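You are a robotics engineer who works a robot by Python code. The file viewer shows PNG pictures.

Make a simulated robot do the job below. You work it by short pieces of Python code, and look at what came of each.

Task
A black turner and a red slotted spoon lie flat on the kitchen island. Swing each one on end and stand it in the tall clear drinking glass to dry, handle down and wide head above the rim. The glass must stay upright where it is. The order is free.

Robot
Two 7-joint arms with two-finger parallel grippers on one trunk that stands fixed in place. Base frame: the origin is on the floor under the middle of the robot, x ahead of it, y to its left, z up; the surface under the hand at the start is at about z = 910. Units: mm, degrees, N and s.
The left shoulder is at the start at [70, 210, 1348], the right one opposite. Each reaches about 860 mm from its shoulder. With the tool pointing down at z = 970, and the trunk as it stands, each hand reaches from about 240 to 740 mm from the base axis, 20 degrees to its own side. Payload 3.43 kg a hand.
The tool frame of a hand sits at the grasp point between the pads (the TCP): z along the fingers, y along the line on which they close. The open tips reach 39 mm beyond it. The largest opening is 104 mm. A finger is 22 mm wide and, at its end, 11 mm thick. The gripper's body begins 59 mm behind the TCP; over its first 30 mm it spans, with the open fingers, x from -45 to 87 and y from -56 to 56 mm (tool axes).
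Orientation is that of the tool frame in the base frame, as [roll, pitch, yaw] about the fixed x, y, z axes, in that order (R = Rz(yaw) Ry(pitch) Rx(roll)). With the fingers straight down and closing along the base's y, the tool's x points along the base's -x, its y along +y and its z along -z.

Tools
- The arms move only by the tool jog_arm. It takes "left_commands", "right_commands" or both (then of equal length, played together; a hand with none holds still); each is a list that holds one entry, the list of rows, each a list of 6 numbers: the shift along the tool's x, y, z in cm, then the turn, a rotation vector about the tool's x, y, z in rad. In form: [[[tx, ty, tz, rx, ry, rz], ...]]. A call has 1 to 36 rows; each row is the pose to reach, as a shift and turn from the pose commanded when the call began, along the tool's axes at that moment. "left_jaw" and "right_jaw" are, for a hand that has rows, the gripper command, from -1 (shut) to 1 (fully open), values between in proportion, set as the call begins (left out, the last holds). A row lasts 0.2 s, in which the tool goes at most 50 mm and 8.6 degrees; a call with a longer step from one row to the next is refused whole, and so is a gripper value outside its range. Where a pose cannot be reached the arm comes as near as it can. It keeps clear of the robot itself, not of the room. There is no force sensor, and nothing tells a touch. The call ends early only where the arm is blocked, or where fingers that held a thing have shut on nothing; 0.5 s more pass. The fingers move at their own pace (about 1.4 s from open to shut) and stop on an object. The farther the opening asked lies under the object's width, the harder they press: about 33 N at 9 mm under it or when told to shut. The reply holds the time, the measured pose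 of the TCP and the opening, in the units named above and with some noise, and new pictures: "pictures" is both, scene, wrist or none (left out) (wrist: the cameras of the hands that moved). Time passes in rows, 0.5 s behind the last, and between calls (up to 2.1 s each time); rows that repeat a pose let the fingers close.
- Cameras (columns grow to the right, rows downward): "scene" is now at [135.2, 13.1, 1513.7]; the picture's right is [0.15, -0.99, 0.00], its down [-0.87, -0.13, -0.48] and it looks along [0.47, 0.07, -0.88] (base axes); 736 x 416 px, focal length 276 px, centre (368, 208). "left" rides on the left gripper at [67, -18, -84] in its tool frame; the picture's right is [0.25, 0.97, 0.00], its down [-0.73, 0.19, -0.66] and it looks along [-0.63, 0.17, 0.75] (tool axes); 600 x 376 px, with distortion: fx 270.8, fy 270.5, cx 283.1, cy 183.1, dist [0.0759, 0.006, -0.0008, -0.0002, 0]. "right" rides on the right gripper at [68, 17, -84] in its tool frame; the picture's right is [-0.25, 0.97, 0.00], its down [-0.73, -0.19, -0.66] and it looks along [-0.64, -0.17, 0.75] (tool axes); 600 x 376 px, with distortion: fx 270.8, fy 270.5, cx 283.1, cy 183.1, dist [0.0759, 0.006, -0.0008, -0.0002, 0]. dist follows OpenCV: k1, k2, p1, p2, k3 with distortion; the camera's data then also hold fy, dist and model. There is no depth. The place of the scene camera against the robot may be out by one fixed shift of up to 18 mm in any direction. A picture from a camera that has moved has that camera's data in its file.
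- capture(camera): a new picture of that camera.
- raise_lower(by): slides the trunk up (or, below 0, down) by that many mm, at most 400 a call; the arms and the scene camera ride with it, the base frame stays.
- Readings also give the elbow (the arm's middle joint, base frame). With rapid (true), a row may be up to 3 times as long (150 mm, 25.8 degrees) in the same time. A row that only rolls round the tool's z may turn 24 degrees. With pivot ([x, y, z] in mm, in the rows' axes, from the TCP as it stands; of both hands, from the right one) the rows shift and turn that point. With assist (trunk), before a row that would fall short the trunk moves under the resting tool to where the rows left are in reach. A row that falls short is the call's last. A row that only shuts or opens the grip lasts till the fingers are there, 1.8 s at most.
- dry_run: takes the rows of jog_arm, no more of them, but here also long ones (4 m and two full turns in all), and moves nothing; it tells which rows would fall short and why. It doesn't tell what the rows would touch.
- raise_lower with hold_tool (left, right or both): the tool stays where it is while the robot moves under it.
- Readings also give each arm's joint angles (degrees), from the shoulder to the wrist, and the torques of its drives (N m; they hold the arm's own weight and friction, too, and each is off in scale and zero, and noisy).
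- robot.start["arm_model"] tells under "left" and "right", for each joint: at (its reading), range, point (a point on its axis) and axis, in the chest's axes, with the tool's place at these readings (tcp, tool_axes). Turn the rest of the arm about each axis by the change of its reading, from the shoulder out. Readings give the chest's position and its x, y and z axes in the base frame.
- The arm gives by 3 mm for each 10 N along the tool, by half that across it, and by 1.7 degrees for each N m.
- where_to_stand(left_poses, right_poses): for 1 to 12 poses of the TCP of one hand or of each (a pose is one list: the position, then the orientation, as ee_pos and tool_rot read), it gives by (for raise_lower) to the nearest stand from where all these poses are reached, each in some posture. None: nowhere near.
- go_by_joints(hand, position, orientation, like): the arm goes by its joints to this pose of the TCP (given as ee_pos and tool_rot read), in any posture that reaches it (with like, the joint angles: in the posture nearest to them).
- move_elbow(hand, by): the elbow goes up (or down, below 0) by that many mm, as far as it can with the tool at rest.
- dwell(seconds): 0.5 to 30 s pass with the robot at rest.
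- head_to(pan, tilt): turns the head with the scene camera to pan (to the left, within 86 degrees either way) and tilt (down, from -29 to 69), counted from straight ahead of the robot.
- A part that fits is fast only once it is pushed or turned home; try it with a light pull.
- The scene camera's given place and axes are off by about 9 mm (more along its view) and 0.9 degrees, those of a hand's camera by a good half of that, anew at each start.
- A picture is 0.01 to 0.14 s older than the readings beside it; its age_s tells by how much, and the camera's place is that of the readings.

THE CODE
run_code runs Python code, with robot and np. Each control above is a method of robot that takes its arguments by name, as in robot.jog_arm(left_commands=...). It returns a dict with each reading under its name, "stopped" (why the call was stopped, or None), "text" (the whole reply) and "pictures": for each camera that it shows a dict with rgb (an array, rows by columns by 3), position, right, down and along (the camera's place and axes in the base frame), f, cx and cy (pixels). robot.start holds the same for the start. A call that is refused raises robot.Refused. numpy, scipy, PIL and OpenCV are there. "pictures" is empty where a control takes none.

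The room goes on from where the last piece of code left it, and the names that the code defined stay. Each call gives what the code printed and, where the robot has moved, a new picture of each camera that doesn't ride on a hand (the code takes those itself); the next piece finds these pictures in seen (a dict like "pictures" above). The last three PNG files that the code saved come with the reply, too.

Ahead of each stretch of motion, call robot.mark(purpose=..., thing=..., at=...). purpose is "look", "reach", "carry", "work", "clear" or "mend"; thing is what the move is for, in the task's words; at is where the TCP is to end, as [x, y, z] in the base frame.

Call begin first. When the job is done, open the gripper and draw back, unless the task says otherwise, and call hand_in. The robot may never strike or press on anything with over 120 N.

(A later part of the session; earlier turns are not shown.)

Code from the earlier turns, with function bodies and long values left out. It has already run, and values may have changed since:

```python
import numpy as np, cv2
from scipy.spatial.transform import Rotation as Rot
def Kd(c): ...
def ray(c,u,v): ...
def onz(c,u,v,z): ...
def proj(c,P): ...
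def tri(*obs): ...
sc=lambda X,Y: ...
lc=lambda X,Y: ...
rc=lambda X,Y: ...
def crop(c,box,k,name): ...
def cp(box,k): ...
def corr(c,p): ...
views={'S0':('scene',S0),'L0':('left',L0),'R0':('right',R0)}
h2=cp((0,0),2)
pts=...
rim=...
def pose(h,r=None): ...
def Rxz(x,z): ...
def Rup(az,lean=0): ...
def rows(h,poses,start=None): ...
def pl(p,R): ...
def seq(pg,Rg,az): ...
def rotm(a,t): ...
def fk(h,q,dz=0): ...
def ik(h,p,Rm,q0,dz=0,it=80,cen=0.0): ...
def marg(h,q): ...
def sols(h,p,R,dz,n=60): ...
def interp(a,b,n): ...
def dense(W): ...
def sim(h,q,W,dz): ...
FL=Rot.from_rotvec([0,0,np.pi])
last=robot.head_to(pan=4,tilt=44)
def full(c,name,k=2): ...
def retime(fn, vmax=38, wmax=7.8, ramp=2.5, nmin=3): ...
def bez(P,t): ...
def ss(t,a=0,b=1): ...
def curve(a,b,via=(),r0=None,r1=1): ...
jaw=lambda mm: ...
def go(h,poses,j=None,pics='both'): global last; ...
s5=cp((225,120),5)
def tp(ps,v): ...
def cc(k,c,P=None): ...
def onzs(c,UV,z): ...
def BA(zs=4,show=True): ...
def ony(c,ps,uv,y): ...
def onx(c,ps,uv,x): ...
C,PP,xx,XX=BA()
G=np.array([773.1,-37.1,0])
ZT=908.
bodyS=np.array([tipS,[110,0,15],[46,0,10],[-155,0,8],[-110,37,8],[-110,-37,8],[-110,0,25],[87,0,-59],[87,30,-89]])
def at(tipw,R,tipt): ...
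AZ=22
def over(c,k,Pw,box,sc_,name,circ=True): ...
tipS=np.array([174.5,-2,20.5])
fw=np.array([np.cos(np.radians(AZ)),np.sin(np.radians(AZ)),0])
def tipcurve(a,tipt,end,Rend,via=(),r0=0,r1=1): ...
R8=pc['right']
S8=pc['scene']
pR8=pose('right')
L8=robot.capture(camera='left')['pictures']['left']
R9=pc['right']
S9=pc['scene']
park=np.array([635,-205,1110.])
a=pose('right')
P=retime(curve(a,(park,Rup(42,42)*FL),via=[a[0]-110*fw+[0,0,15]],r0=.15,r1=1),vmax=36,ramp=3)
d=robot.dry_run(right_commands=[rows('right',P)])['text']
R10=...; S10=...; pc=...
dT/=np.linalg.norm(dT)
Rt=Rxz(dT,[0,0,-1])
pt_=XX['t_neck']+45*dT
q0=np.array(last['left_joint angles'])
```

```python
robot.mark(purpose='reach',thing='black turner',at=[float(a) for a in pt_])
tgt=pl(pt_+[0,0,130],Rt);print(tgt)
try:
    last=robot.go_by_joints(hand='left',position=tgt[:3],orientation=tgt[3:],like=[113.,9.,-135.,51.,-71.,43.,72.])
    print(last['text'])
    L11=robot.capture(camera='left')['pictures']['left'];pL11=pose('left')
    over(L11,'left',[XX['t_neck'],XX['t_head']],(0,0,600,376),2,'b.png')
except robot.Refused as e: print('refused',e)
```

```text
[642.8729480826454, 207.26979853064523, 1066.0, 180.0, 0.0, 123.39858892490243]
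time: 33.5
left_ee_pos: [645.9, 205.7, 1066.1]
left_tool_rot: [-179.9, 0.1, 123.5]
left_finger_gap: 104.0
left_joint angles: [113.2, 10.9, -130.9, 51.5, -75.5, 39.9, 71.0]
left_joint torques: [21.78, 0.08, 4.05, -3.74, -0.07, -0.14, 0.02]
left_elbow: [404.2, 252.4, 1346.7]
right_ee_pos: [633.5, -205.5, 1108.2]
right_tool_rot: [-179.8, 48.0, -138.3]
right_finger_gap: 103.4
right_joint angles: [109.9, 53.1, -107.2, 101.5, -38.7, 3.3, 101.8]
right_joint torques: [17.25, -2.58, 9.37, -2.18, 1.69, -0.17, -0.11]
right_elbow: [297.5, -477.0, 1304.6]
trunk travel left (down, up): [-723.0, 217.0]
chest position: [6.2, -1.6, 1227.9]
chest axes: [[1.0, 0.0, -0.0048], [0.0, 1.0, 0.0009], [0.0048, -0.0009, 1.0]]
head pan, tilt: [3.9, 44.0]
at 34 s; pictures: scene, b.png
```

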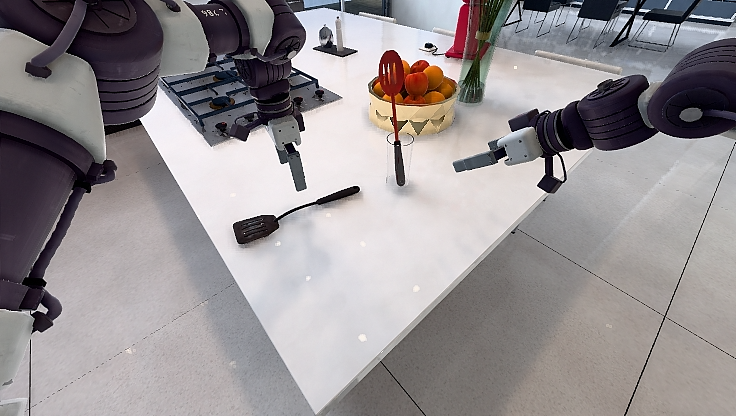

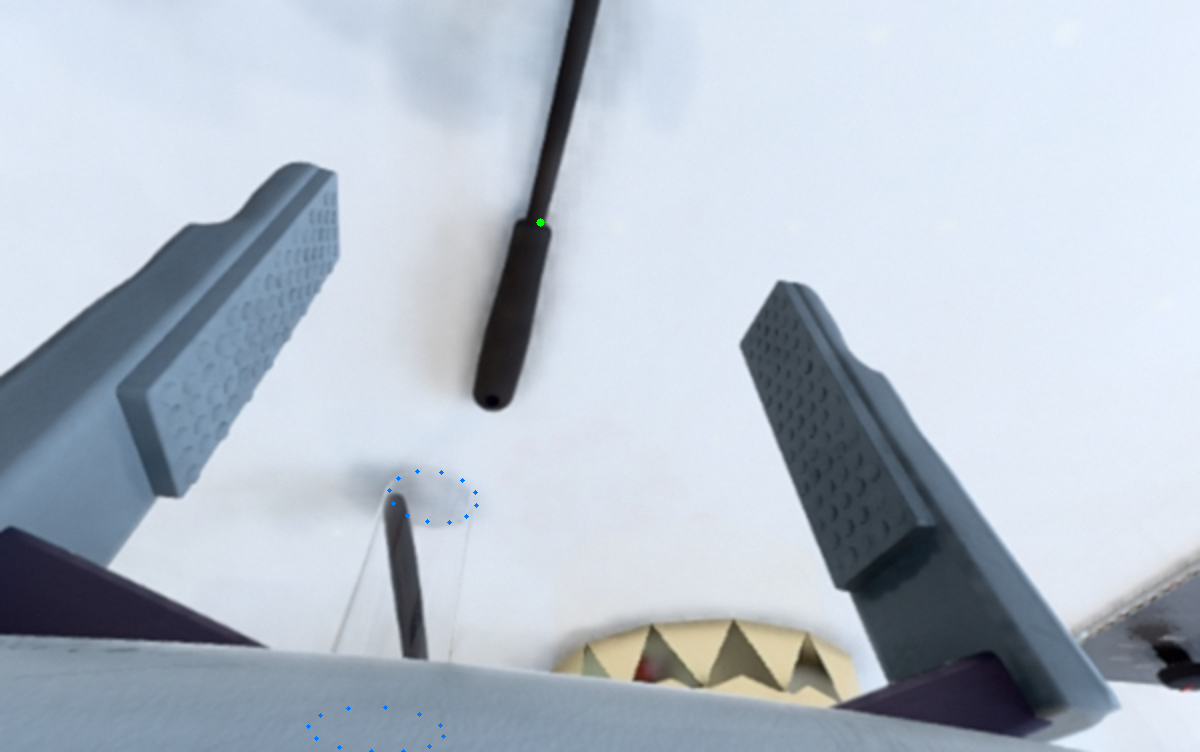

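```python
S11=seen['scene']
views.update(L11=('left',L11),R10=('right',R10),S10=('scene',S10),R8=('right',R8))
s6=cp((330,20),6)
pts['t_neck']+=[('L11',h2(536,222))]
pts['t_hole']=[('L11',h2(492,400)),('R10',h2(800,29)),('S1',s5(655,337))]
pts['g_neck']=[('R10',h2(634,236)),('S10',s6(405,728))]
pts['g_rod']=[('R10',h2(646,398)),('S10',s6(378,443))]
pts['g_tip']=[('R10',h2(652,515)),('S10',s6(368,183))]
pts['g_end']=[('R10',h2(621,1)),('S10',s6(428,995)),('L11',h2(395,493))]
pts['st1']+=[('R10',h2(894,177))];pts['st2']+=[('R10',h2(525,267))]
rim['R8']=[h2(*a) for a in[(310,278),(400,264),(500,238),(580,207),(640,176),(620,128),(560,135),(440,166),(360,193),(300,222)]]
C,PP,xx,XX=BA()
cl=C['L11']
A=[onz(cl,*h2(*a),z) for a,z in[((586,2),925),((564,100),927),((536,222),922),((492,405),916)]];print(np.array(A))
n_=np.array([dT[1],-dT[0],0])
def onp(c,uv,p0,n): o,r=ray(c,*uv);return o+r*((p0-o)@n)/(r@n)
for a in[(263,497),(300,471),(340,450),(380,434),(420,421),(464,410),(560,375),(676,342)]:
    Q=onp(C['S1'],s5(*a),XX['t_neck'],n_);print(round((Q-XX['t_neck'])@dT),Q)
for a in[(1198,84),(1130,126),(1059,169),(900,262)]:
    Q=onp(C['R1'],h2(*a),XX['t_neck'],n_);print('R1',round((Q-XX['t_neck'])@dT),Q)
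crop(L11,(150,220,260,340),9,'a.png');crop(R10,(260,0,490,150),6,'b.png')
```

```text
cost 47.4624743846169 425
{'scene': array([ 1.59,  1.2 ,  6.33, -0.77, -0.48,  0.61]), 'left': array([ 1.07, -2.14,  6.46,  0.28, -0.23, -0.1 ]), 'right': array([  4.08,   0.81, -10.79,  -0.34,   0.46,  -0.07]), 'shift': array([-2.74, -8.43, -1.31])}
glass [ 772.85  -36.78 1050.01   32.54   30.61  909.32] [1.1  0.61 0.91 0.28 0.78 1.33] [-0.95 -0.89  2.67] [134.85  45.11]
t_neck [666.29 169.12 923.43] [1.01 0.76 1.47] [0.5, 0.5, 0.1, 0.3, 0.3, 0.2]
t_head [606.78 260.71 915.13] [1.84 1.03 2.99] [0.2, 0.6, 0.5, 0.1]
t_c1 [584.62 357.13 921.44] [1.97 1.41 3.73] [0.7, 0.4, 1.0, 0.5]
t_c2 [524.7  319.35 923.99] [1.4  1.1  2.99] [0.1, 0.6, 0.6, 0.0]
s_end [577.94  33.95 910.54] [1.39 1.15 2.85] [1.6, 1.9, 0.5, 2.2, 0.6, 2.8]
s_hole [563.24  34.87 922.57] [1.43 1.06 3.01] [0.2, 0.2, 0.2, 0.3]
st1 [925.3  582.22 913.27] [3.04 2.77 2.34] [0.5, 0.7, 0.7, 1.0]
st2 [1323.44  192.36  911.94] [4.85 2.1  2.13] [0.7, 0.5, 0.1, 0.3, 0.4]
s_neck [452.28  59.24 925.77] [0.79 0.83 2.72] [0.3, 0.2, 0.0]
s_rod [342.12  84.11 924.03] [1.1  1.   1.91] [0.4, 0.2]
sl1 [325.81 102.51 917.07] [1.12 1.07 1.9 ] [0.2, 0.1]
sl2 [323.12  89.21 914.49] [1.13 1.02 1.92] [0.2, 0.1]
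sl3 [320.28  75.65 913.63] [1.14 0.99 1.92] [0.4, 0.2]
sl4 [280.74 111.93 919.94] [1.19 1.12 1.78] [0.2, 0.1]
sl5 [277.74  98.91 915.85] [1.21 1.08 1.81] [0.2, 0.1]
sl6 [276.12  85.1  917.15] [1.21 1.04 1.79] [0.2, 0.1]
s_tip [252.95 103.77 928.89] [2.05 2.31 2.62] [3.5, 1.6]
n_rod [393.58  32.7  928.  ] [1.38 0.81 2.2 ] [0.9, 0.2]
n1 [377.81  46.47 913.43] [1.43 0.86 2.22] [0.2, 0.1]
n2 [373.72  34.09 918.22] [1.46 0.83 2.12] [0.4, 0.1]
n3 [369.84  23.5  926.39] [1.49 0.84 1.97] [0.7, 0.2]
n5 [330.02  50.04 922.42] [1.61 0.91 1.77] [0.0, 0.0]
n6 [327.42  39.64 931.83] [1.63 0.88 1.66] [0.4, 0.1]
t_hole [726.28  76.24 925.12] [1.14 1.12 1.37] [0.0, 0.1, 0.3]
g_neck [ 790.46  -30.65 1031.95] [2.76 2.12 1.62] [0.0, 0.1]
g_rod [ 829.16  -13.36 1137.62] [2.82 2.01 1.44] [0.2, 0.3]
g_tip [ 855.81   -6.29 1225.74] [2.87 1.95 1.55] [0.4, 0.5]
g_end [749.06 -47.06 915.85] [1.24 1.19 1.37] [0.1, 0.5, 0.3]
[[621.77 235.51 925.  ]
 [637.97 211.03 927.  ]
 [666.64 168.42 922.  ]
 [734.57  65.84 916.  ]]
108 [606.7  259.49 916.69]
88 [618.03 242.31 924.41]
66 [629.8  224.45 928.28]
45 [641.39 206.88 928.98]
24 [653.01 189.26 927.74]
1 [665.93 169.67 924.15]
-54 [695.93 124.17 923.5 ]
-123 [734.24  66.05 916.06]
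R1 59 [633.54 218.78 925.39]
R1 32 [648.59 195.96 925.08]
R1 0 [666.46 168.86 923.88]
R1 -93 [717.23  91.85 916.59]
at 34 s; pictures: a.png, b.png
```

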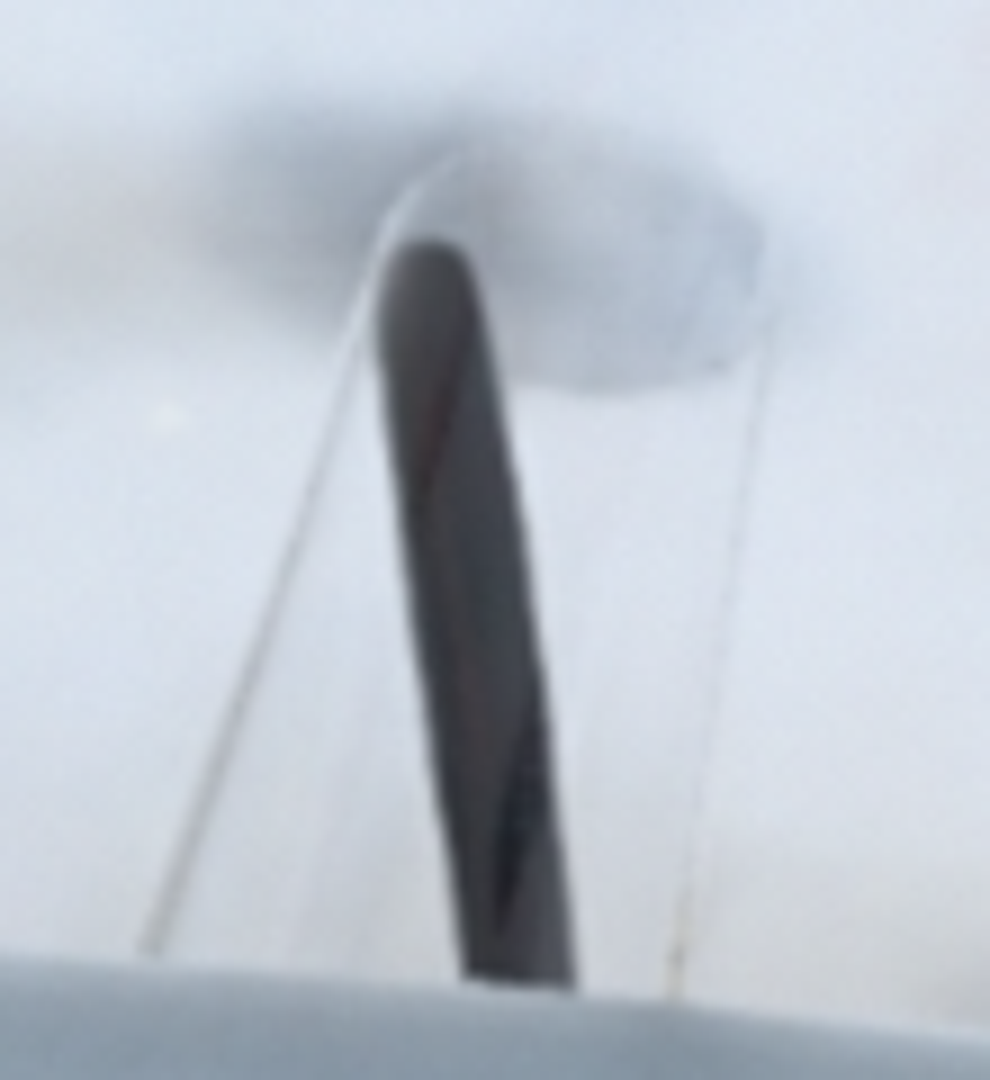

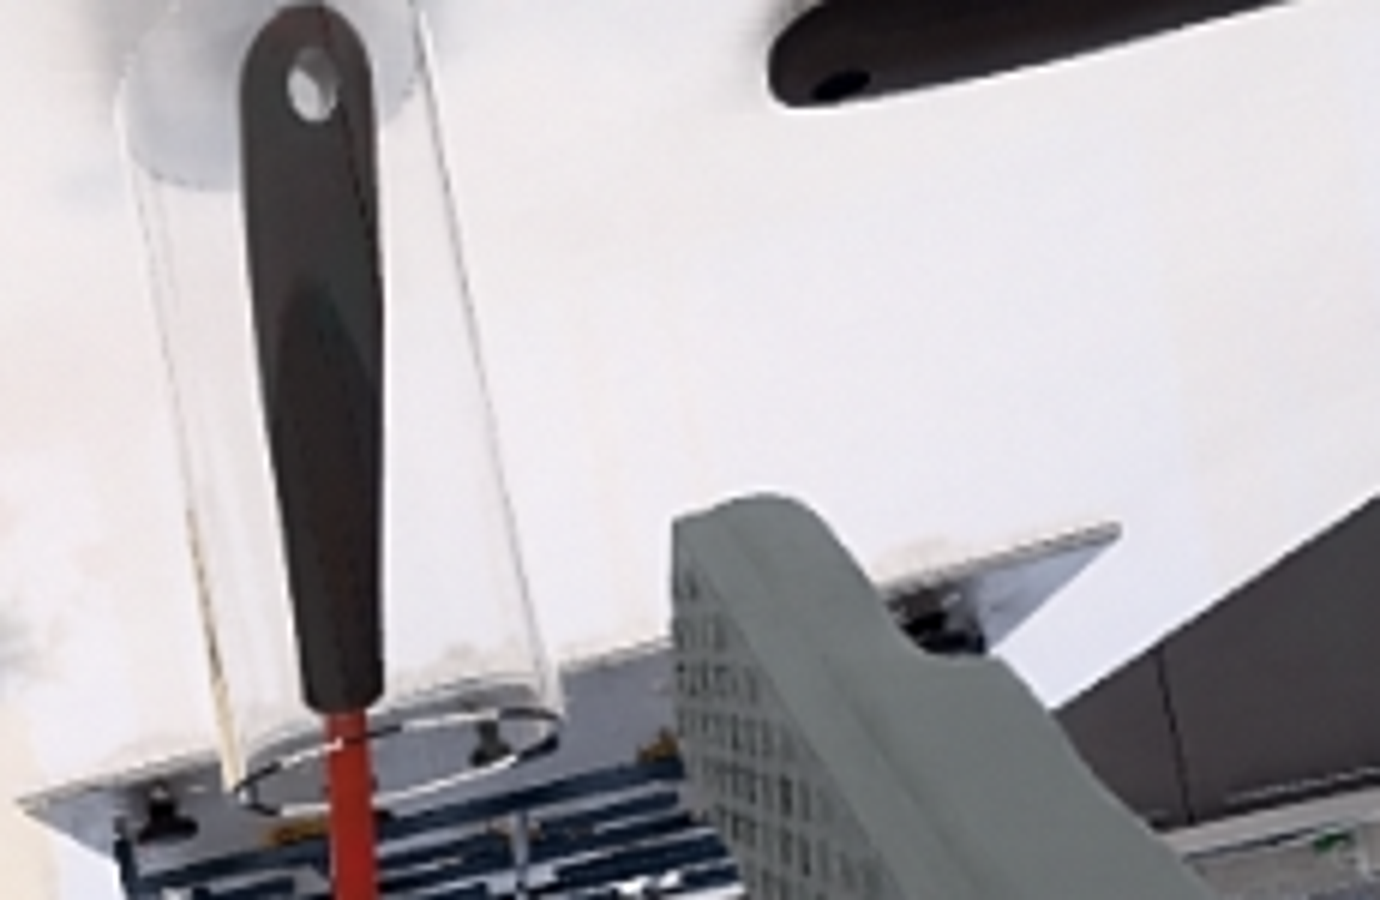

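```python
G=np.array([772.9,-36.8,0]);ZT=909.3;ZR=1050.
dT=np.array([-.5536,.8328,0]);Rt=Rxz(dT,[0,0,-1]);pt_=np.array([638.6,210.2,937.])
robot.mark(purpose='reach',thing='black turner',at=[float(a) for a in pt_])
tipT=np.array([-174,0,20.])
for az in(-45,-55,-65):
    Ht=at(G+[7,-18,ZR+25],Rup(az,4),tipT);Et=at(G+[15,-5,914],Rup(az,14),tipT)
    print(az,robot.dry_run(left_commands=[rows('left',[(pt_,Rt),(pt_+[0,0,90],Rt),Ht,Et])])['text'])
P=retime(curve(pose('left'),(pt_+[0,0,35],Rt),via=[pt_+[0,0,80]]),vmax=25,ramp=2.5)
pc=go('left',P,jaw(38));L12=pc['left'];pL12=pose('left')
over(L12,'left',[XX['t_neck'],XX['t_hole'],[638.6,210.2,928],[621.8,235.5,925]],(0,0,600,376),2,'b.png')
```

```text
-45 every row is in reach
-55 every row is in reach
-65 left hand would fall short: row 3, 4 (row 3: joint 3 at its end (1 is at the shoulder); short by 343.0 mm and 162.0 degrees; another posture of the arm reaches the last pose; with assist the robot looks for a place from which the rows are in reach)
n 6 stopped None pos [636.1 212.5 973.4] err [-2.5  2.3  1.4] [ 0.17  0.11 -0.21] gap 37.6
[104.4, 16.1, -125.3, 58.9, -69.7, 27.5, 76.8] [21.77, -0.11, 5.38, -2.87, 0.01, -0.15, 0.04] [6.1, -1.4, 1227.9]
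at 36 s; pictures: scene, b.png
```

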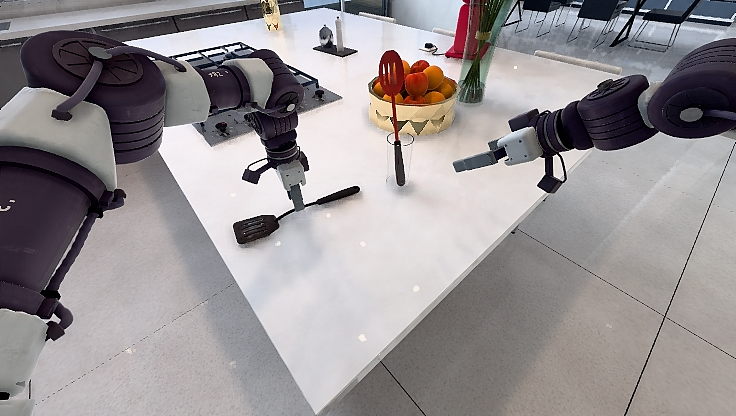

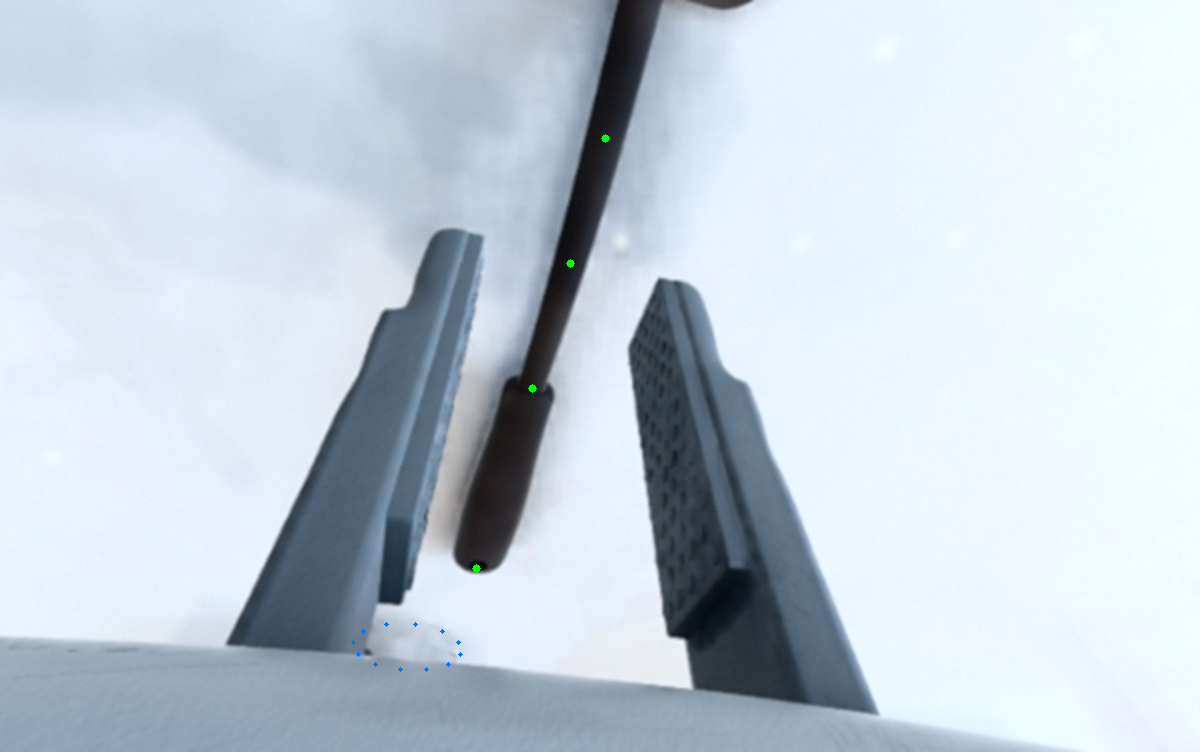

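```python
r=robot.capture(camera='left');print([k for k in r],r['pictures']['left']['position'],L12['position'],r.get('left_ee_pos'))
P=retime(curve(pose('left'),(pt_+[0,0,1],Rt),via=[pt_+[0,0,22]]),vmax=15,ramp=2)
pc=go('left',P);L13=pc['left'];pL13=pose('left')
over(L13,'left',[XX['t_neck'],XX['t_hole'],[638.6,210.2,928],[621.8,235.5,925]],(0,0,600,376),2,'b.png');crop(pc['scene'],(225,160,375,255),8,'a.png')
```

```text
['stopped', 'text', 'taken', 'pictures'] [ 583.3  257.7 1057.3] [ 583.3  257.7 1057.3] None
n 4 stopped None pos [639.6 209.5 936.6] err [ 1.  -0.7 -1.4] [ 0.28 -0.06  0.29] gap 37.6
[101.0, 15.3, -127.4, 58.0, -65.1, 26.4, 79.0] [22.25, 0.35, 5.0, -2.83, 0.01, -0.17, 0.03] [6.2, -1.3, 1228.4]
at 37 s; pictures: scene, b.png, a.png
```

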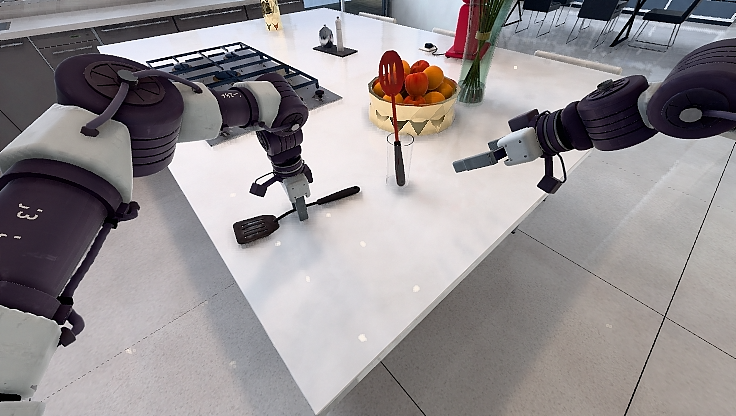

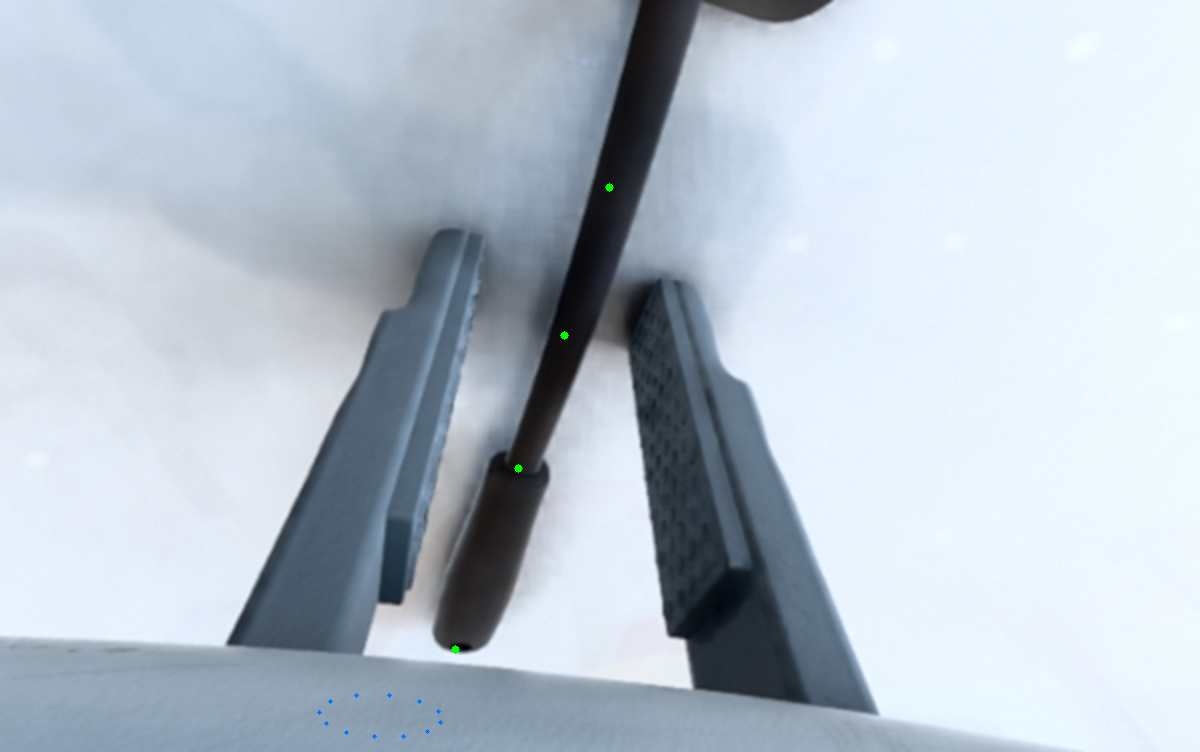

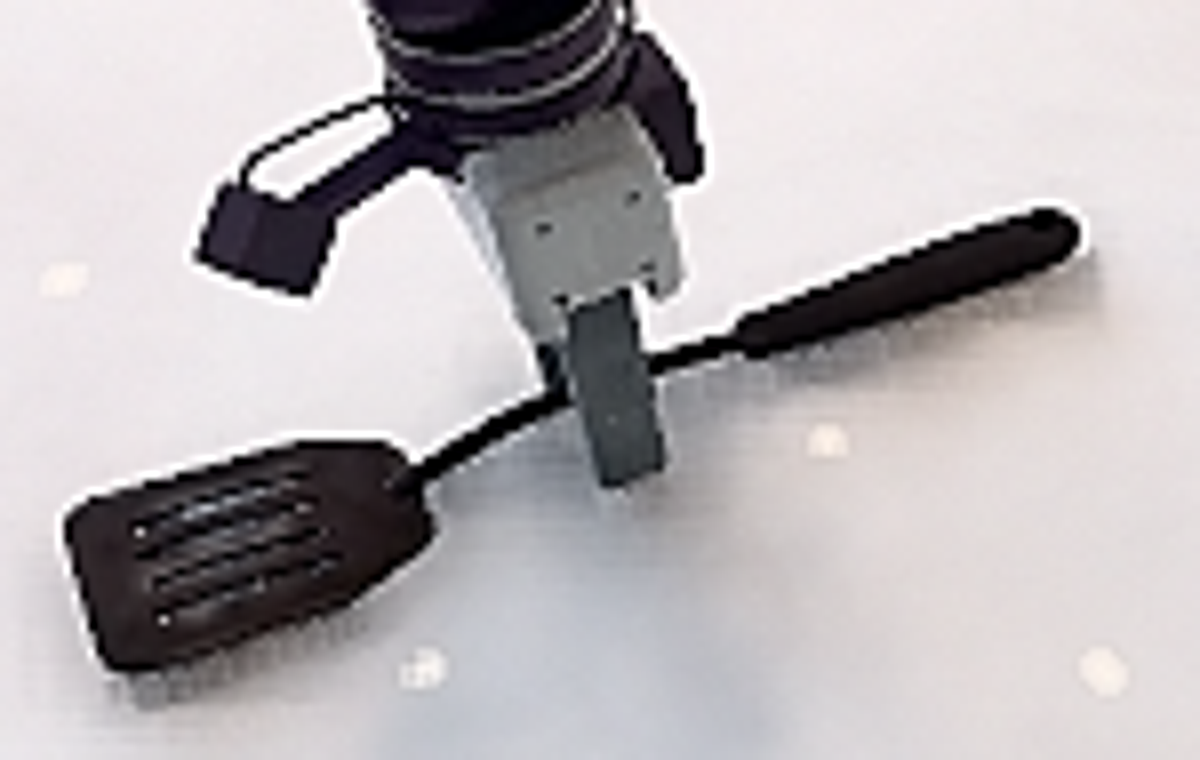

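```python
pc=go('left',[pose('left')],-1);L14=pc['left'];S14=pc['scene'];pL14=pose('left')
R14=robot.capture(camera='right')['pictures']['right']
full(L14,'b.png');crop(pc['scene'],(225,160,375,255),8,'a.png');crop(R14,(260,0,490,150),6,'c.png')
```

```text
n 1 stopped None pos [638.4 210.5 936.7] err [-1.2  1.   0.1] [-0.53 -0.11 -0.1 ] gap 9.1
[100.9, 15.7, -127.2, 58.2, -64.9, 26.4, 78.9] [22.28, -0.35, 5.12, -2.9, 0.01, -0.17, -0.02] [6.3, -1.4, 1228.4]
at 38 s; pictures: scene, b.png, a.png, c.png
```

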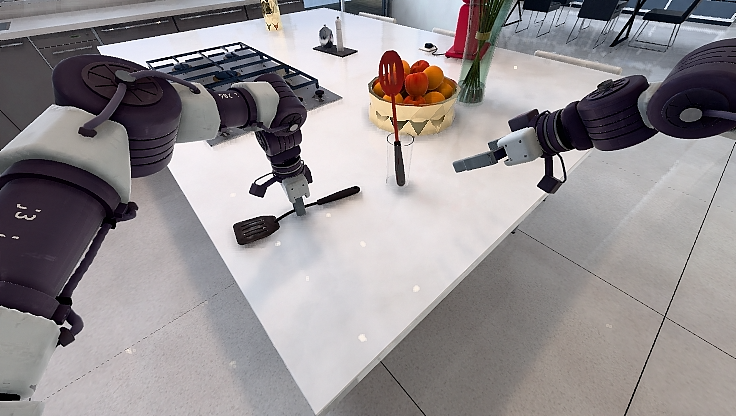

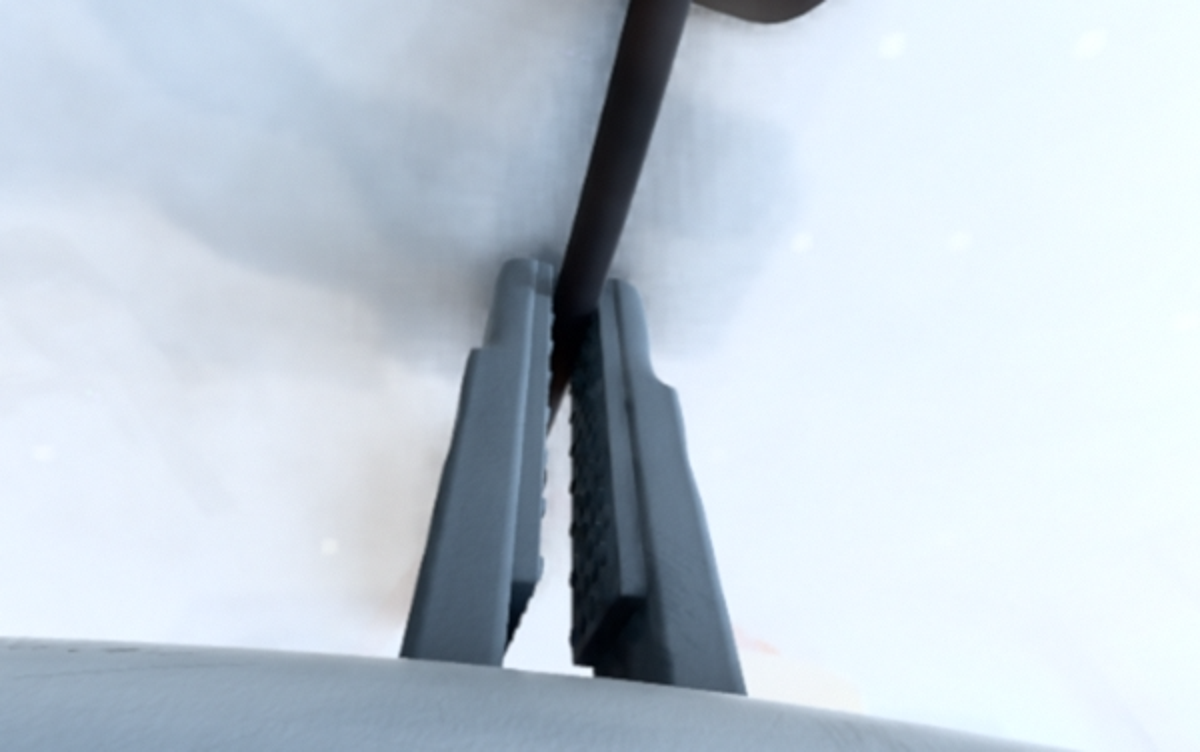

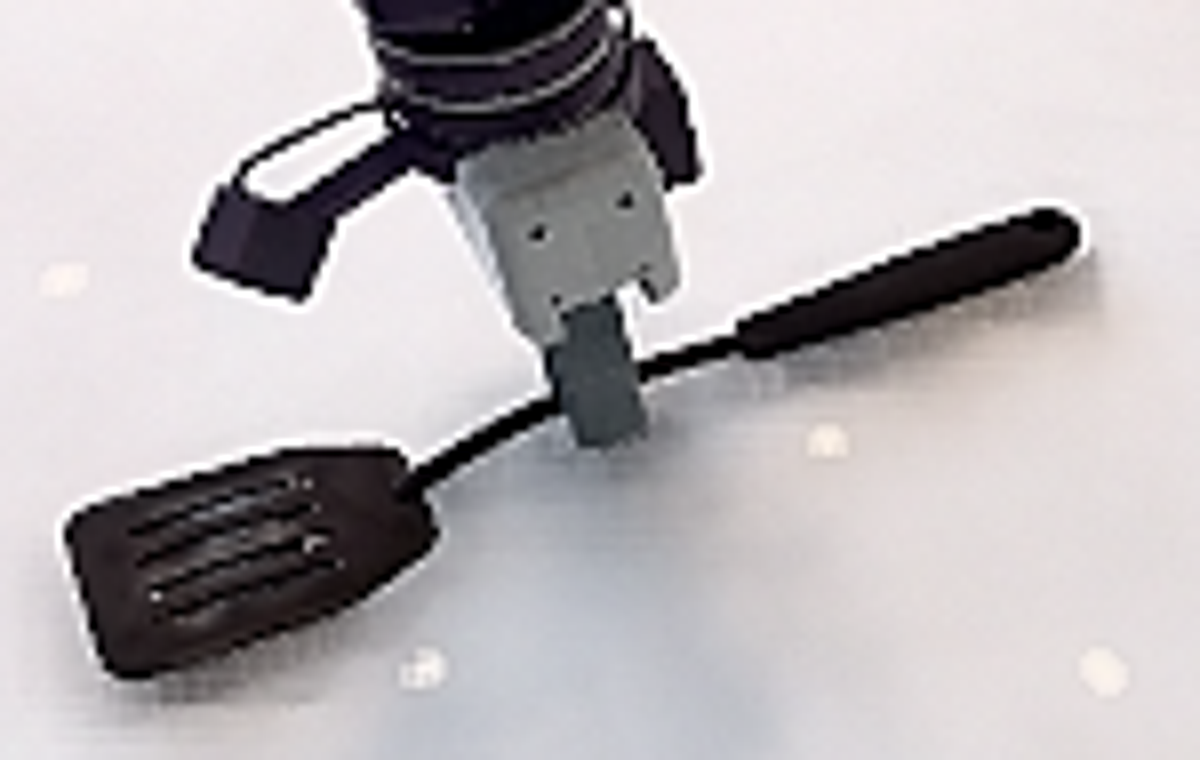

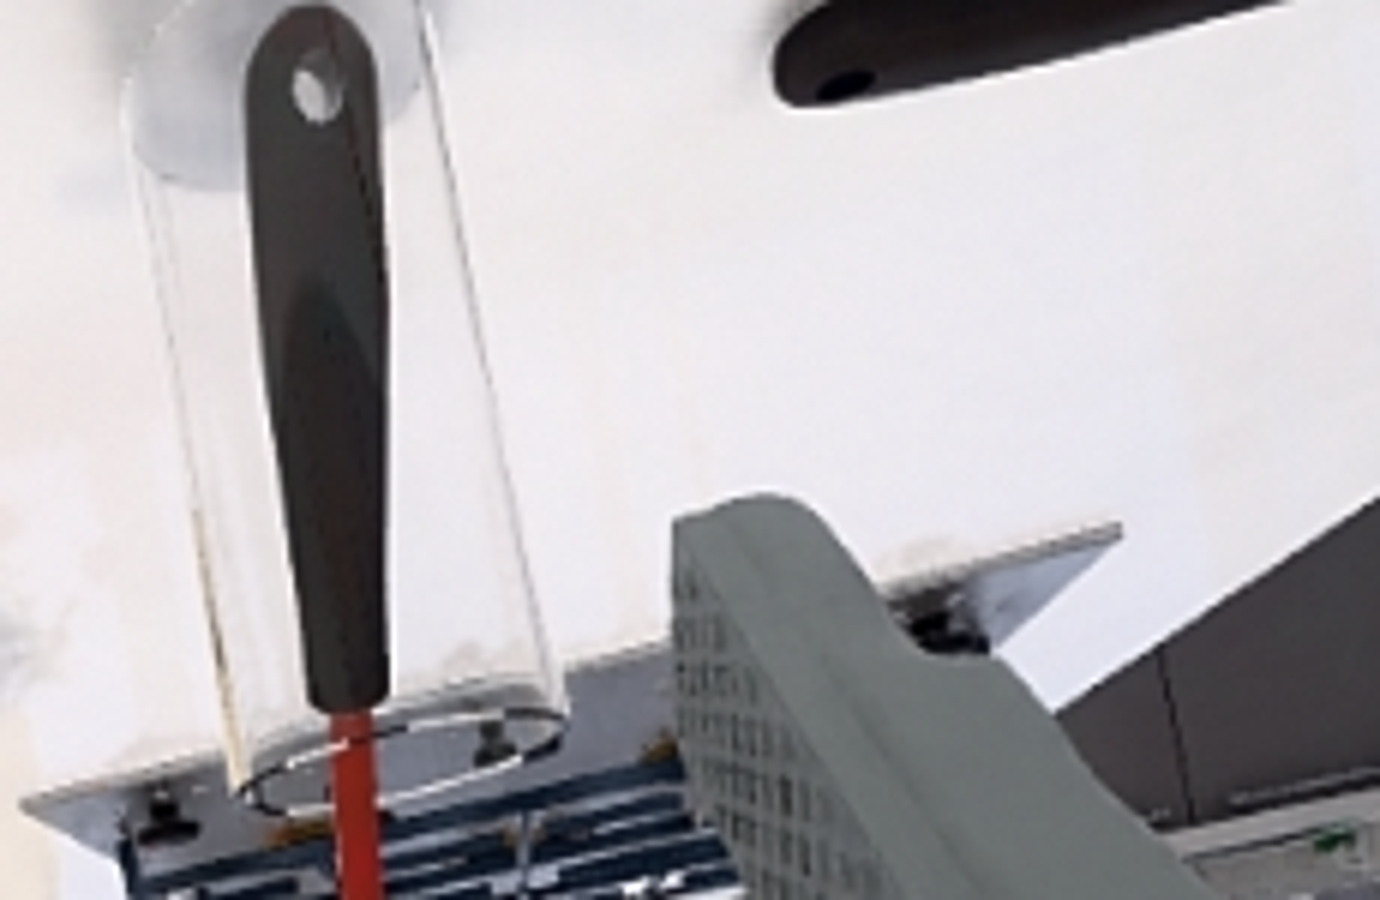

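```python
from scipy.optimize import minimize
aU=np.radians(21.5);U=np.array([np.cos(aU),np.sin(aU),0]);V=np.array([-np.sin(aU),np.cos(aU),0]);Z=np.array([0,0,1.])
uvz=lambda p:np.array([(p-G)@U,(p-G)@V,p[2]])
W_=lambda u,v,z:G+u*U+v*V+z*Z
print([uvz(XX[n]) for n in('g_end','g_neck','g_rod','g_tip')])
def hsph(e,n,wd):
    ax=(n-e)/np.linalg.norm(n-e);wd=wd-ax*(wd@ax);wd/=np.linalg.norm(wd);o=[]
    for s in np.arange(7,170,4.):
        w=np.interp(s,[7,14,40,80,124,125,170],[8.5,11.5,11.7,10,7.3,4.3,4.3]);t=np.interp(s,[7,40,124,125,170],[7,7.7,6.3,3.3,3.3])
        for k in(-1,0,1):o.append([*(e+ax*s+wd*k*(w-t)),t])
    return np.array(o)
SP=hsph(W_(-24.5,-.7,913),W_(21,-.6,1031),V)
tipT=np.array([-174.,0,20]);nkT=np.array([-50.,0,13.5])
def clear(ps):
    T=hsph(tp(ps,tipT),tp(ps,nkT),ps[1].apply([0,1,0]))
    d=np.linalg.norm(T[:,None,:3]-SP[None,:,:3],axis=2)-T[:,None,3]-SP[None,:,3]
    Ti=T[T[:,2]<ZR+4]
    w=(np.interp(Ti[:,2],[ZT,ZR],[29.3,31.7])-np.linalg.norm(Ti[:,:2]-G[:2],axis=1)-Ti[:,3]).min() if len(Ti) else 99
    return d.min(),w
AZ=-55
def tpose(u,v,z,lu,lv):
    R=Rup(AZ,0);h=R.apply(nkT-tipT);h/=np.linalg.norm(h)
    t=Z+U*np.tan(np.radians(lu))+V*np.tan(np.radians(lv));t/=np.linalg.norm(t)
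    c=np.cross(h,t);R=Rot.from_rotvec(c/np.linalg.norm(c)*np.arcsin(np.linalg.norm(c)))*R
    return at(W_(u,v,z),R,tipT)
x=np.array([5,-17,0,0.])
for z in(1030,1010,995,980,965,950,930,915):
    o=minimize(lambda x:-min(clear(tpose(x[0],x[1],z,x[2],x[3])))+.01*((x[2]+5)**2+(x[3]+5)**2)+.02*(x[0]-10)**2,x,method='Nelder-Mead',options=dict(initial_simplex=np.vstack([x,x+2*np.eye(4)])));x=o.x
    print(z,x,np.round(clear(tpose(x[0],x[1],z,x[2],x[3])),1))
for c in[(14,-8,915,-8,-6),(17,-6,915,-10,-7),(18,-3,915,-8,-9),(19,0,915,-7,-10),(17,-9,915,-12,-5)]:print(c,np.round(clear(tpose(*c)),1))
a=pose('left');H=tpose(5,-17,ZR+18,-3,-2)
rv=(a[1].inv()*H[1]).as_rotvec();print(np.degrees(rv))
fn=curve(a,H,via=[a[0]+[-25,-10,200],[600,170,1290]],r0=.07,r1=.85)
P=retime(fn,vmax=30,wmax=7.6,ramp=3)
bodyT=np.array([tipT,[-110,0,16],nkT,[155,36,15],[155,-36,15],[70,36,22],[70,-36,22],[87,-30,-59],[87,30,-59],[20,56,-59],[20,-56,-59],[0,18,22],[0,-18,22]])
OB=np.vstack([SP[:,:3],[XX['g_rod'],XX['g_tip'],(XX['g_rod']+XX['g_tip'])/2+37*V,(XX['g_rod']+XX['g_tip'])/2-37*V]])
for p,R in P:
    B=p+R.apply(bodyT);print(np.round(p),'tip',np.round(B[0]),'head',np.round(B[3]),'minz',round(B[:,2].min()),'dSpoon',round(np.linalg.norm(B[:,None]-OB[None],axis=2).min()))
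print(len(P),robot.dry_run(left_commands=[rows('left',P+[tpose(17,-6,915,-10,-7)])])['text'])
```

```text
[array([-25.94,  -0.81, 915.85]), array([  18.6 ,   -0.72, 1031.95]), array([  60.94,    1.18, 1137.62]), array([  88.32,   -2.  , 1225.74])]
1030 [ -0.83 -10.47  -5.79  -1.57] [10.3 10.3]
1010 [  4.69 -18.45  -5.83   0.62] [4.8 4.8]
995 [  6.35 -19.94  -5.58   0.13] [2.9 2.9]
980 [  7.96 -19.44  -5.94  -1.68] [2. 2.]
965 [  8.08 -18.92  -4.69  -2.24] [1.8 1.8]
950 [  8.15 -18.68  -4.45  -2.34] [1.7 1.7]
930 [  8.49 -17.82  -4.41  -2.54] [1.8 1.8]
915 [  8.18 -17.    -3.61  -2.74] [2. 2.]
(14, -8, 915, -8, -6) [-3.   3.8]
(17, -6, 915, -10, -7) [-3.7  2.7]
(18, -3, 915, -8, -9) [-3.2  1.9]
(19, 0, 915, -7, -10) [-3.9  1.1]
(17, -9, 915, -12, -5) [-3.4  2.2]
[ 121.1    -5.19 -131.18]
[637. 210. 946.] tip [734.  65. 927.] head [581. 359. 931.] minz 924 dSpoon 107
[635. 209. 966.] tip [732.  64. 947.] head [579. 358. 950.] minz 943 dSpoon 106
[631. 207. 995.] tip [730.  63. 976.] head [574. 355. 978.] minz 972 dSpoon 106
[ 628.  204. 1024.] tip [ 734.   66. 1005.] head [ 561.  348. 1005.] minz 999 dSpoon 108
[ 626.  201. 1048.] tip [ 743.   72. 1029.] head [ 545.  337. 1028.] minz 1021 dSpoon 112
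[ 625.  198. 1067.] tip [ 752.   79. 1045.] head [ 529.  324. 1046.] minz 1038 dSpoon 115
[ 624.  195. 1082.] tip [ 760.   88. 1057.] head [ 516.  311. 1063.] minz 1053 dSpoon 120
[ 624.  192. 1096.] tip [ 767.   97. 1065.] head [ 504.  296. 1078.] minz 1065 dSpoon 126
[ 624.  189. 1108.] tip [ 773.  106. 1072.] head [ 493.  281. 1094.] minz 1072 dSpoon 133
[ 624.  186. 1119.] tip [ 778.  115. 1076.] head [ 484.  264. 1111.] minz 1076 dSpoon 142
[ 624.  183. 1129.] tip [ 781.  124. 1079.] head [ 478.  247. 1127.] minz 1079 dSpoon 150
[ 625.  180. 1139.] tip [ 783.  133. 1080.] head [ 473.  230. 1145.] minz 1080 dSpoon 156
[ 625.  176. 1148.] tip [ 783.  141. 1080.] head [ 470.  213. 1163.] minz 1080 dSpoon 161
[ 626.  173. 1157.] tip [ 782.  148. 1079.] head [ 470.  195. 1181.] minz 1079 dSpoon 167
[ 628.  169. 1165.] tip [ 779.  154. 1078.] head [ 472.  178. 1200.] minz 1078 dSpoon 174
[ 629.  164. 1173.] tip [ 774.  159. 1076.] head [ 476.  161. 1218.] minz 1076 dSpoon 180
[ 631.  160. 1181.] tip [ 769.  163. 1073.] head [ 482.  145. 1237.] minz 1073 dSpoon 186
[ 633.  155. 1188.] tip [ 762.  165. 1071.] head [ 490.  129. 1256.] minz 1071 dSpoon 189
[ 635.  150. 1196.] tip [ 755.  165. 1069.] head [ 501.  115. 1275.] minz 1069 dSpoon 189
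[ 638.  144. 1203.] tip [ 747.  163. 1066.] head [ 513.  101. 1293.] minz 1066 dSpoon 189
[ 641.  138. 1209.] tip [ 738.  159. 1065.] head [ 528.   89. 1311.] minz 1065 dSpoon 188
[ 645.  130. 1216.] tip [ 729.  153. 1064.] head [ 544.   77. 1328.] minz 1064 dSpoon 186
[ 650.  122. 1222.] tip [ 720.  144. 1064.] head [ 562.   66. 1344.] minz 1064 dSpoon 182
[ 655.  113. 1229.] tip [ 712.  132. 1064.] head [ 582.   56. 1359.] minz 1064 dSpoon 175
[ 662.  102. 1235.] tip [ 706.  117. 1066.] head [ 603.   45. 1372.] minz 1066 dSpoon 166
[ 671.   88. 1241.] tip [ 702.   98. 1069.] head [ 628.   34. 1385.] minz 1069 dSpoon 154
[ 685.   66. 1247.] tip [ 703.   70. 1073.] head [ 657.   16. 1396.] minz 1073 dSpoon 137
[ 702.   42. 1251.] tip [ 714.   43. 1076.] head [ 680.   -5. 1402.] minz 1076 dSpoon 112
[ 719.   19. 1251.] tip [ 731.   19. 1077.] head [ 697.  -29. 1402.] minz 1077 dSpoon 85
[ 736.   -5. 1250.] tip [ 749.   -5. 1075.] head [ 714.  -52. 1401.] minz 1075 dSpoon 60
[ 754.  -28. 1247.] tip [ 766.  -28. 1072.] head [ 732.  -75. 1398.] minz 1072 dSpoon 39
[ 765.  -43. 1244.] tip [ 778.  -43. 1070.] head [ 744.  -91. 1395.] minz 1070 dSpoon 32
[ 771.  -51. 1243.] tip [ 784.  -51. 1068.] head [ 750.  -98. 1394.] minz 1068 dSpoon 32
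33 left hand would fall short: row 7, 8, 9, 10, 11, 12, 13, 14, 15, 16, 17, 18, 19, 20, 21, 22, 23, 24, 25, 26, 27, 28, 29, 30, 31, 32, 33, 34 (row 7: joint 3 at its end (1 is at the shoulder); short by 12.0 mm and 6.0 degrees; another posture of the arm reaches the last pose; with assist the robot looks for a place from which the rows are in reach)
at 38 s; pictures: scene
```

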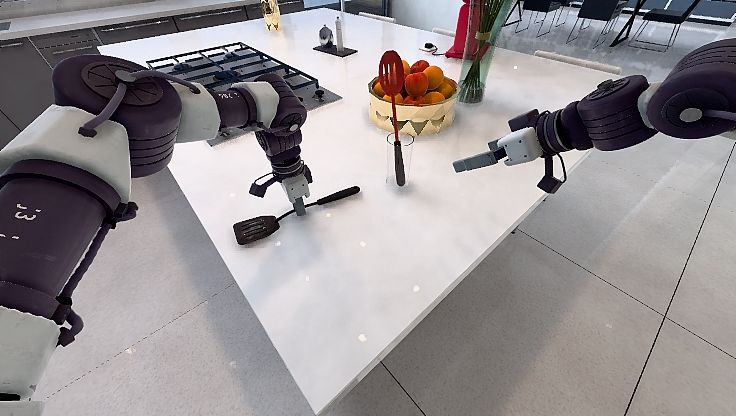

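```python
AZ=-51;H=tpose(2,-15,ZR+18,-3,-2);AZ=-57
rv=(a[1].inv()*H[1]).as_rotvec();print(np.degrees(rv),np.degrees(np.linalg.norm(rv)))
fn=curve(a,H,via=[a[0]+[-10,-15,190],[655,115,1295]],r0=.07,r1=.92)
P=retime(fn,vmax=30,wmax=7.6,ramp=3)
for p,R in P:
    B=p+R.apply(bodyT);print(np.round(p),'tip',np.round(B[0]),'head',np.round(B[3]),'minz',round(B[:,2].min()),'dSpoon',round(np.linalg.norm(B[:,None]-OB[None],axis=2).min()))
print(len(P),robot.dry_run(left_commands=[rows('left',P+[tpose(17,-6,915,-10,-7)])])['text'])
```

```text
[-121.06    9.53  130.87] 178.53019736912384
[638. 210. 946.] tip [735.  65. 927.] head [582. 358. 931.] minz 924 dSpoon 107
[637. 208. 966.] tip [734.  63. 947.] head [581. 356. 950.] minz 943 dSpoon 104
[637. 204. 994.] tip [732.  58. 975.] head [582. 353. 979.] minz 972 dSpoon 101
[ 637.  199. 1023.] tip [ 725.   49. 1003.] head [ 591.  351. 1011.] minz 999 dSpoon 98
[ 637.  193. 1049.] tip [ 713.   37. 1027.] head [ 606.  349. 1042.] minz 1024 dSpoon 100
[ 638.  187. 1069.] tip [ 701.   26. 1043.] head [ 622.  346. 1069.] minz 1043 dSpoon 106
[ 640.  182. 1086.] tip [ 689.   17. 1054.] head [ 638.  342. 1094.] minz 1054 dSpoon 115
[ 641.  177. 1101.] tip [ 677.   10. 1063.] head [ 654.  336. 1118.] minz 1063 dSpoon 126
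[ 643.  172. 1114.] tip [ 666.    5. 1069.] head [ 669.  328. 1141.] minz 1069 dSpoon 136
[ 644.  167. 1126.] tip [ 655.    1. 1073.] head [ 682.  318. 1163.] minz 1073 dSpoon 146
[ 646.  162. 1137.] tip [ 645.   -2. 1075.] head [ 695.  306. 1185.] minz 1075 dSpoon 156
[ 648.  157. 1147.] tip [ 637.   -3. 1076.] head [ 707.  293. 1207.] minz 1076 dSpoon 164
[ 650.  152. 1157.] tip [ 629.   -3. 1076.] head [ 716.  278. 1228.] minz 1076 dSpoon 171
[ 653.  146. 1166.] tip [ 624.   -1. 1076.] head [ 725.  262. 1249.] minz 1076 dSpoon 176
[ 655.  140. 1175.] tip [ 619.    2. 1074.] head [ 732.  245. 1269.] minz 1074 dSpoon 180
[ 658.  134. 1183.] tip [ 617.    5. 1073.] head [ 737.  226. 1288.] minz 1073 dSpoon 175
[ 661.  128. 1191.] tip [ 616.    9. 1071.] head [ 740.  206. 1306.] minz 1071 dSpoon 169
[ 664.  122. 1199.] tip [ 617.   14. 1069.] head [ 741.  186. 1323.] minz 1069 dSpoon 164
[ 667.  115. 1206.] tip [ 620.   19. 1068.] head [ 741.  165. 1339.] minz 1068 dSpoon 160
[ 671.  107. 1213.] tip [ 625.   23. 1067.] head [ 740.  143. 1353.] minz 1067 dSpoon 156
[ 675.  100. 1220.] tip [ 632.   28. 1066.] head [ 737.  122. 1366.] minz 1066 dSpoon 152
[ 680.   91. 1226.] tip [ 642.   32. 1066.] head [ 732.   99. 1377.] minz 1066 dSpoon 148
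[ 685.   82. 1232.] tip [ 653.   34. 1067.] head [ 727.   77. 1387.] minz 1067 dSpoon 139
[ 691.   71. 1238.] tip [ 667.   36. 1068.] head [ 721.   55. 1394.] minz 1068 dSpoon 131
[ 698.   59. 1243.] tip [ 683.   34. 1071.] head [ 716.   32. 1400.] minz 1071 dSpoon 123
[ 707.   43. 1248.] tip [ 702.   30. 1074.] head [ 711.    7. 1404.] minz 1074 dSpoon 114
[ 720.   22. 1252.] tip [ 726.   17. 1077.] head [ 710.  -23. 1405.] minz 1077 dSpoon 89
[ 736.   -3. 1252.] tip [ 748.   -3. 1077.] head [ 717.  -51. 1403.] minz 1077 dSpoon 61
[ 751.  -27. 1249.] tip [ 764.  -26. 1074.] head [ 732.  -75. 1400.] minz 1074 dSpoon 41
[ 762.  -43. 1245.] tip [ 775.  -42. 1070.] head [ 743.  -91. 1396.] minz 1070 dSpoon 34
[ 767.  -51. 1243.] tip [ 780.  -50. 1068.] head [ 748.  -99. 1394.] minz 1068 dSpoon 34
31 left hand would fall short: row 32 (row 32: joint 2 at its end (1 is at the shoulder); short by 101.0 mm and 228.0 degrees; another posture of the arm reaches the last pose; with assist the robot looks for a place from which the rows are in reach)
at 38 s; pictures: scene
```

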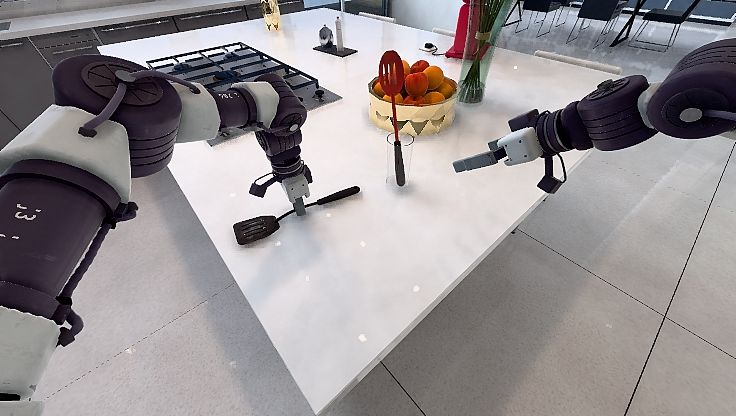

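```python
Et=tpose(17,-6,915,-10,-7)
rr=np.array(rows('left',P+[Et]))
if rr[-1,3:]@rr[-2,3:]<0: n=np.linalg.norm(rr[-1,3:]);rr[-1,3:]*=(n-2*np.pi)/n
d=robot.dry_run(left_commands=[rr.tolist()])['text'];print(d)
if 'every row' in d:
    robot.mark(purpose='carry',thing='black turner',at=[float(x) for x in Et[0]])
    pc=go('left',P);L15=pc['left'];S15=pc['scene'];pL15=pose('left')
    R15=robot.capture(camera='right')['pictures']['right']
    Q=tp(pL15,[tipT,nkT]);print([uvz(q) for q in Q])
    over(S15,'scene',Q,(310,0,480,210),6,'a.png');over(R15,'right',Q,(260,0,420,290),5,'c.png');over(L15,'left',Q,(0,0,600,376),2,'b.png')
```

```text
every row is in reach
n 31 stopped None pos [ 766.7  -54.4 1240.7] err [-0.43 -3.78 -1.95] [0.31 0.09 0.12] gap 9.1
[106.6, 16.9, -120.3, 68.1, 14.0, 1.5, -69.8] [23.76, 1.06, 8.42, -3.56, 2.19, -0.68, -0.04] [6.5, -2.0, 1228.0]
[array([   0.31,  -17.35, 1066.03]), array([  -6.24,  -22.39, 1189.93])]
at 45 s; pictures: scene, a.png, c.png, b.png
```

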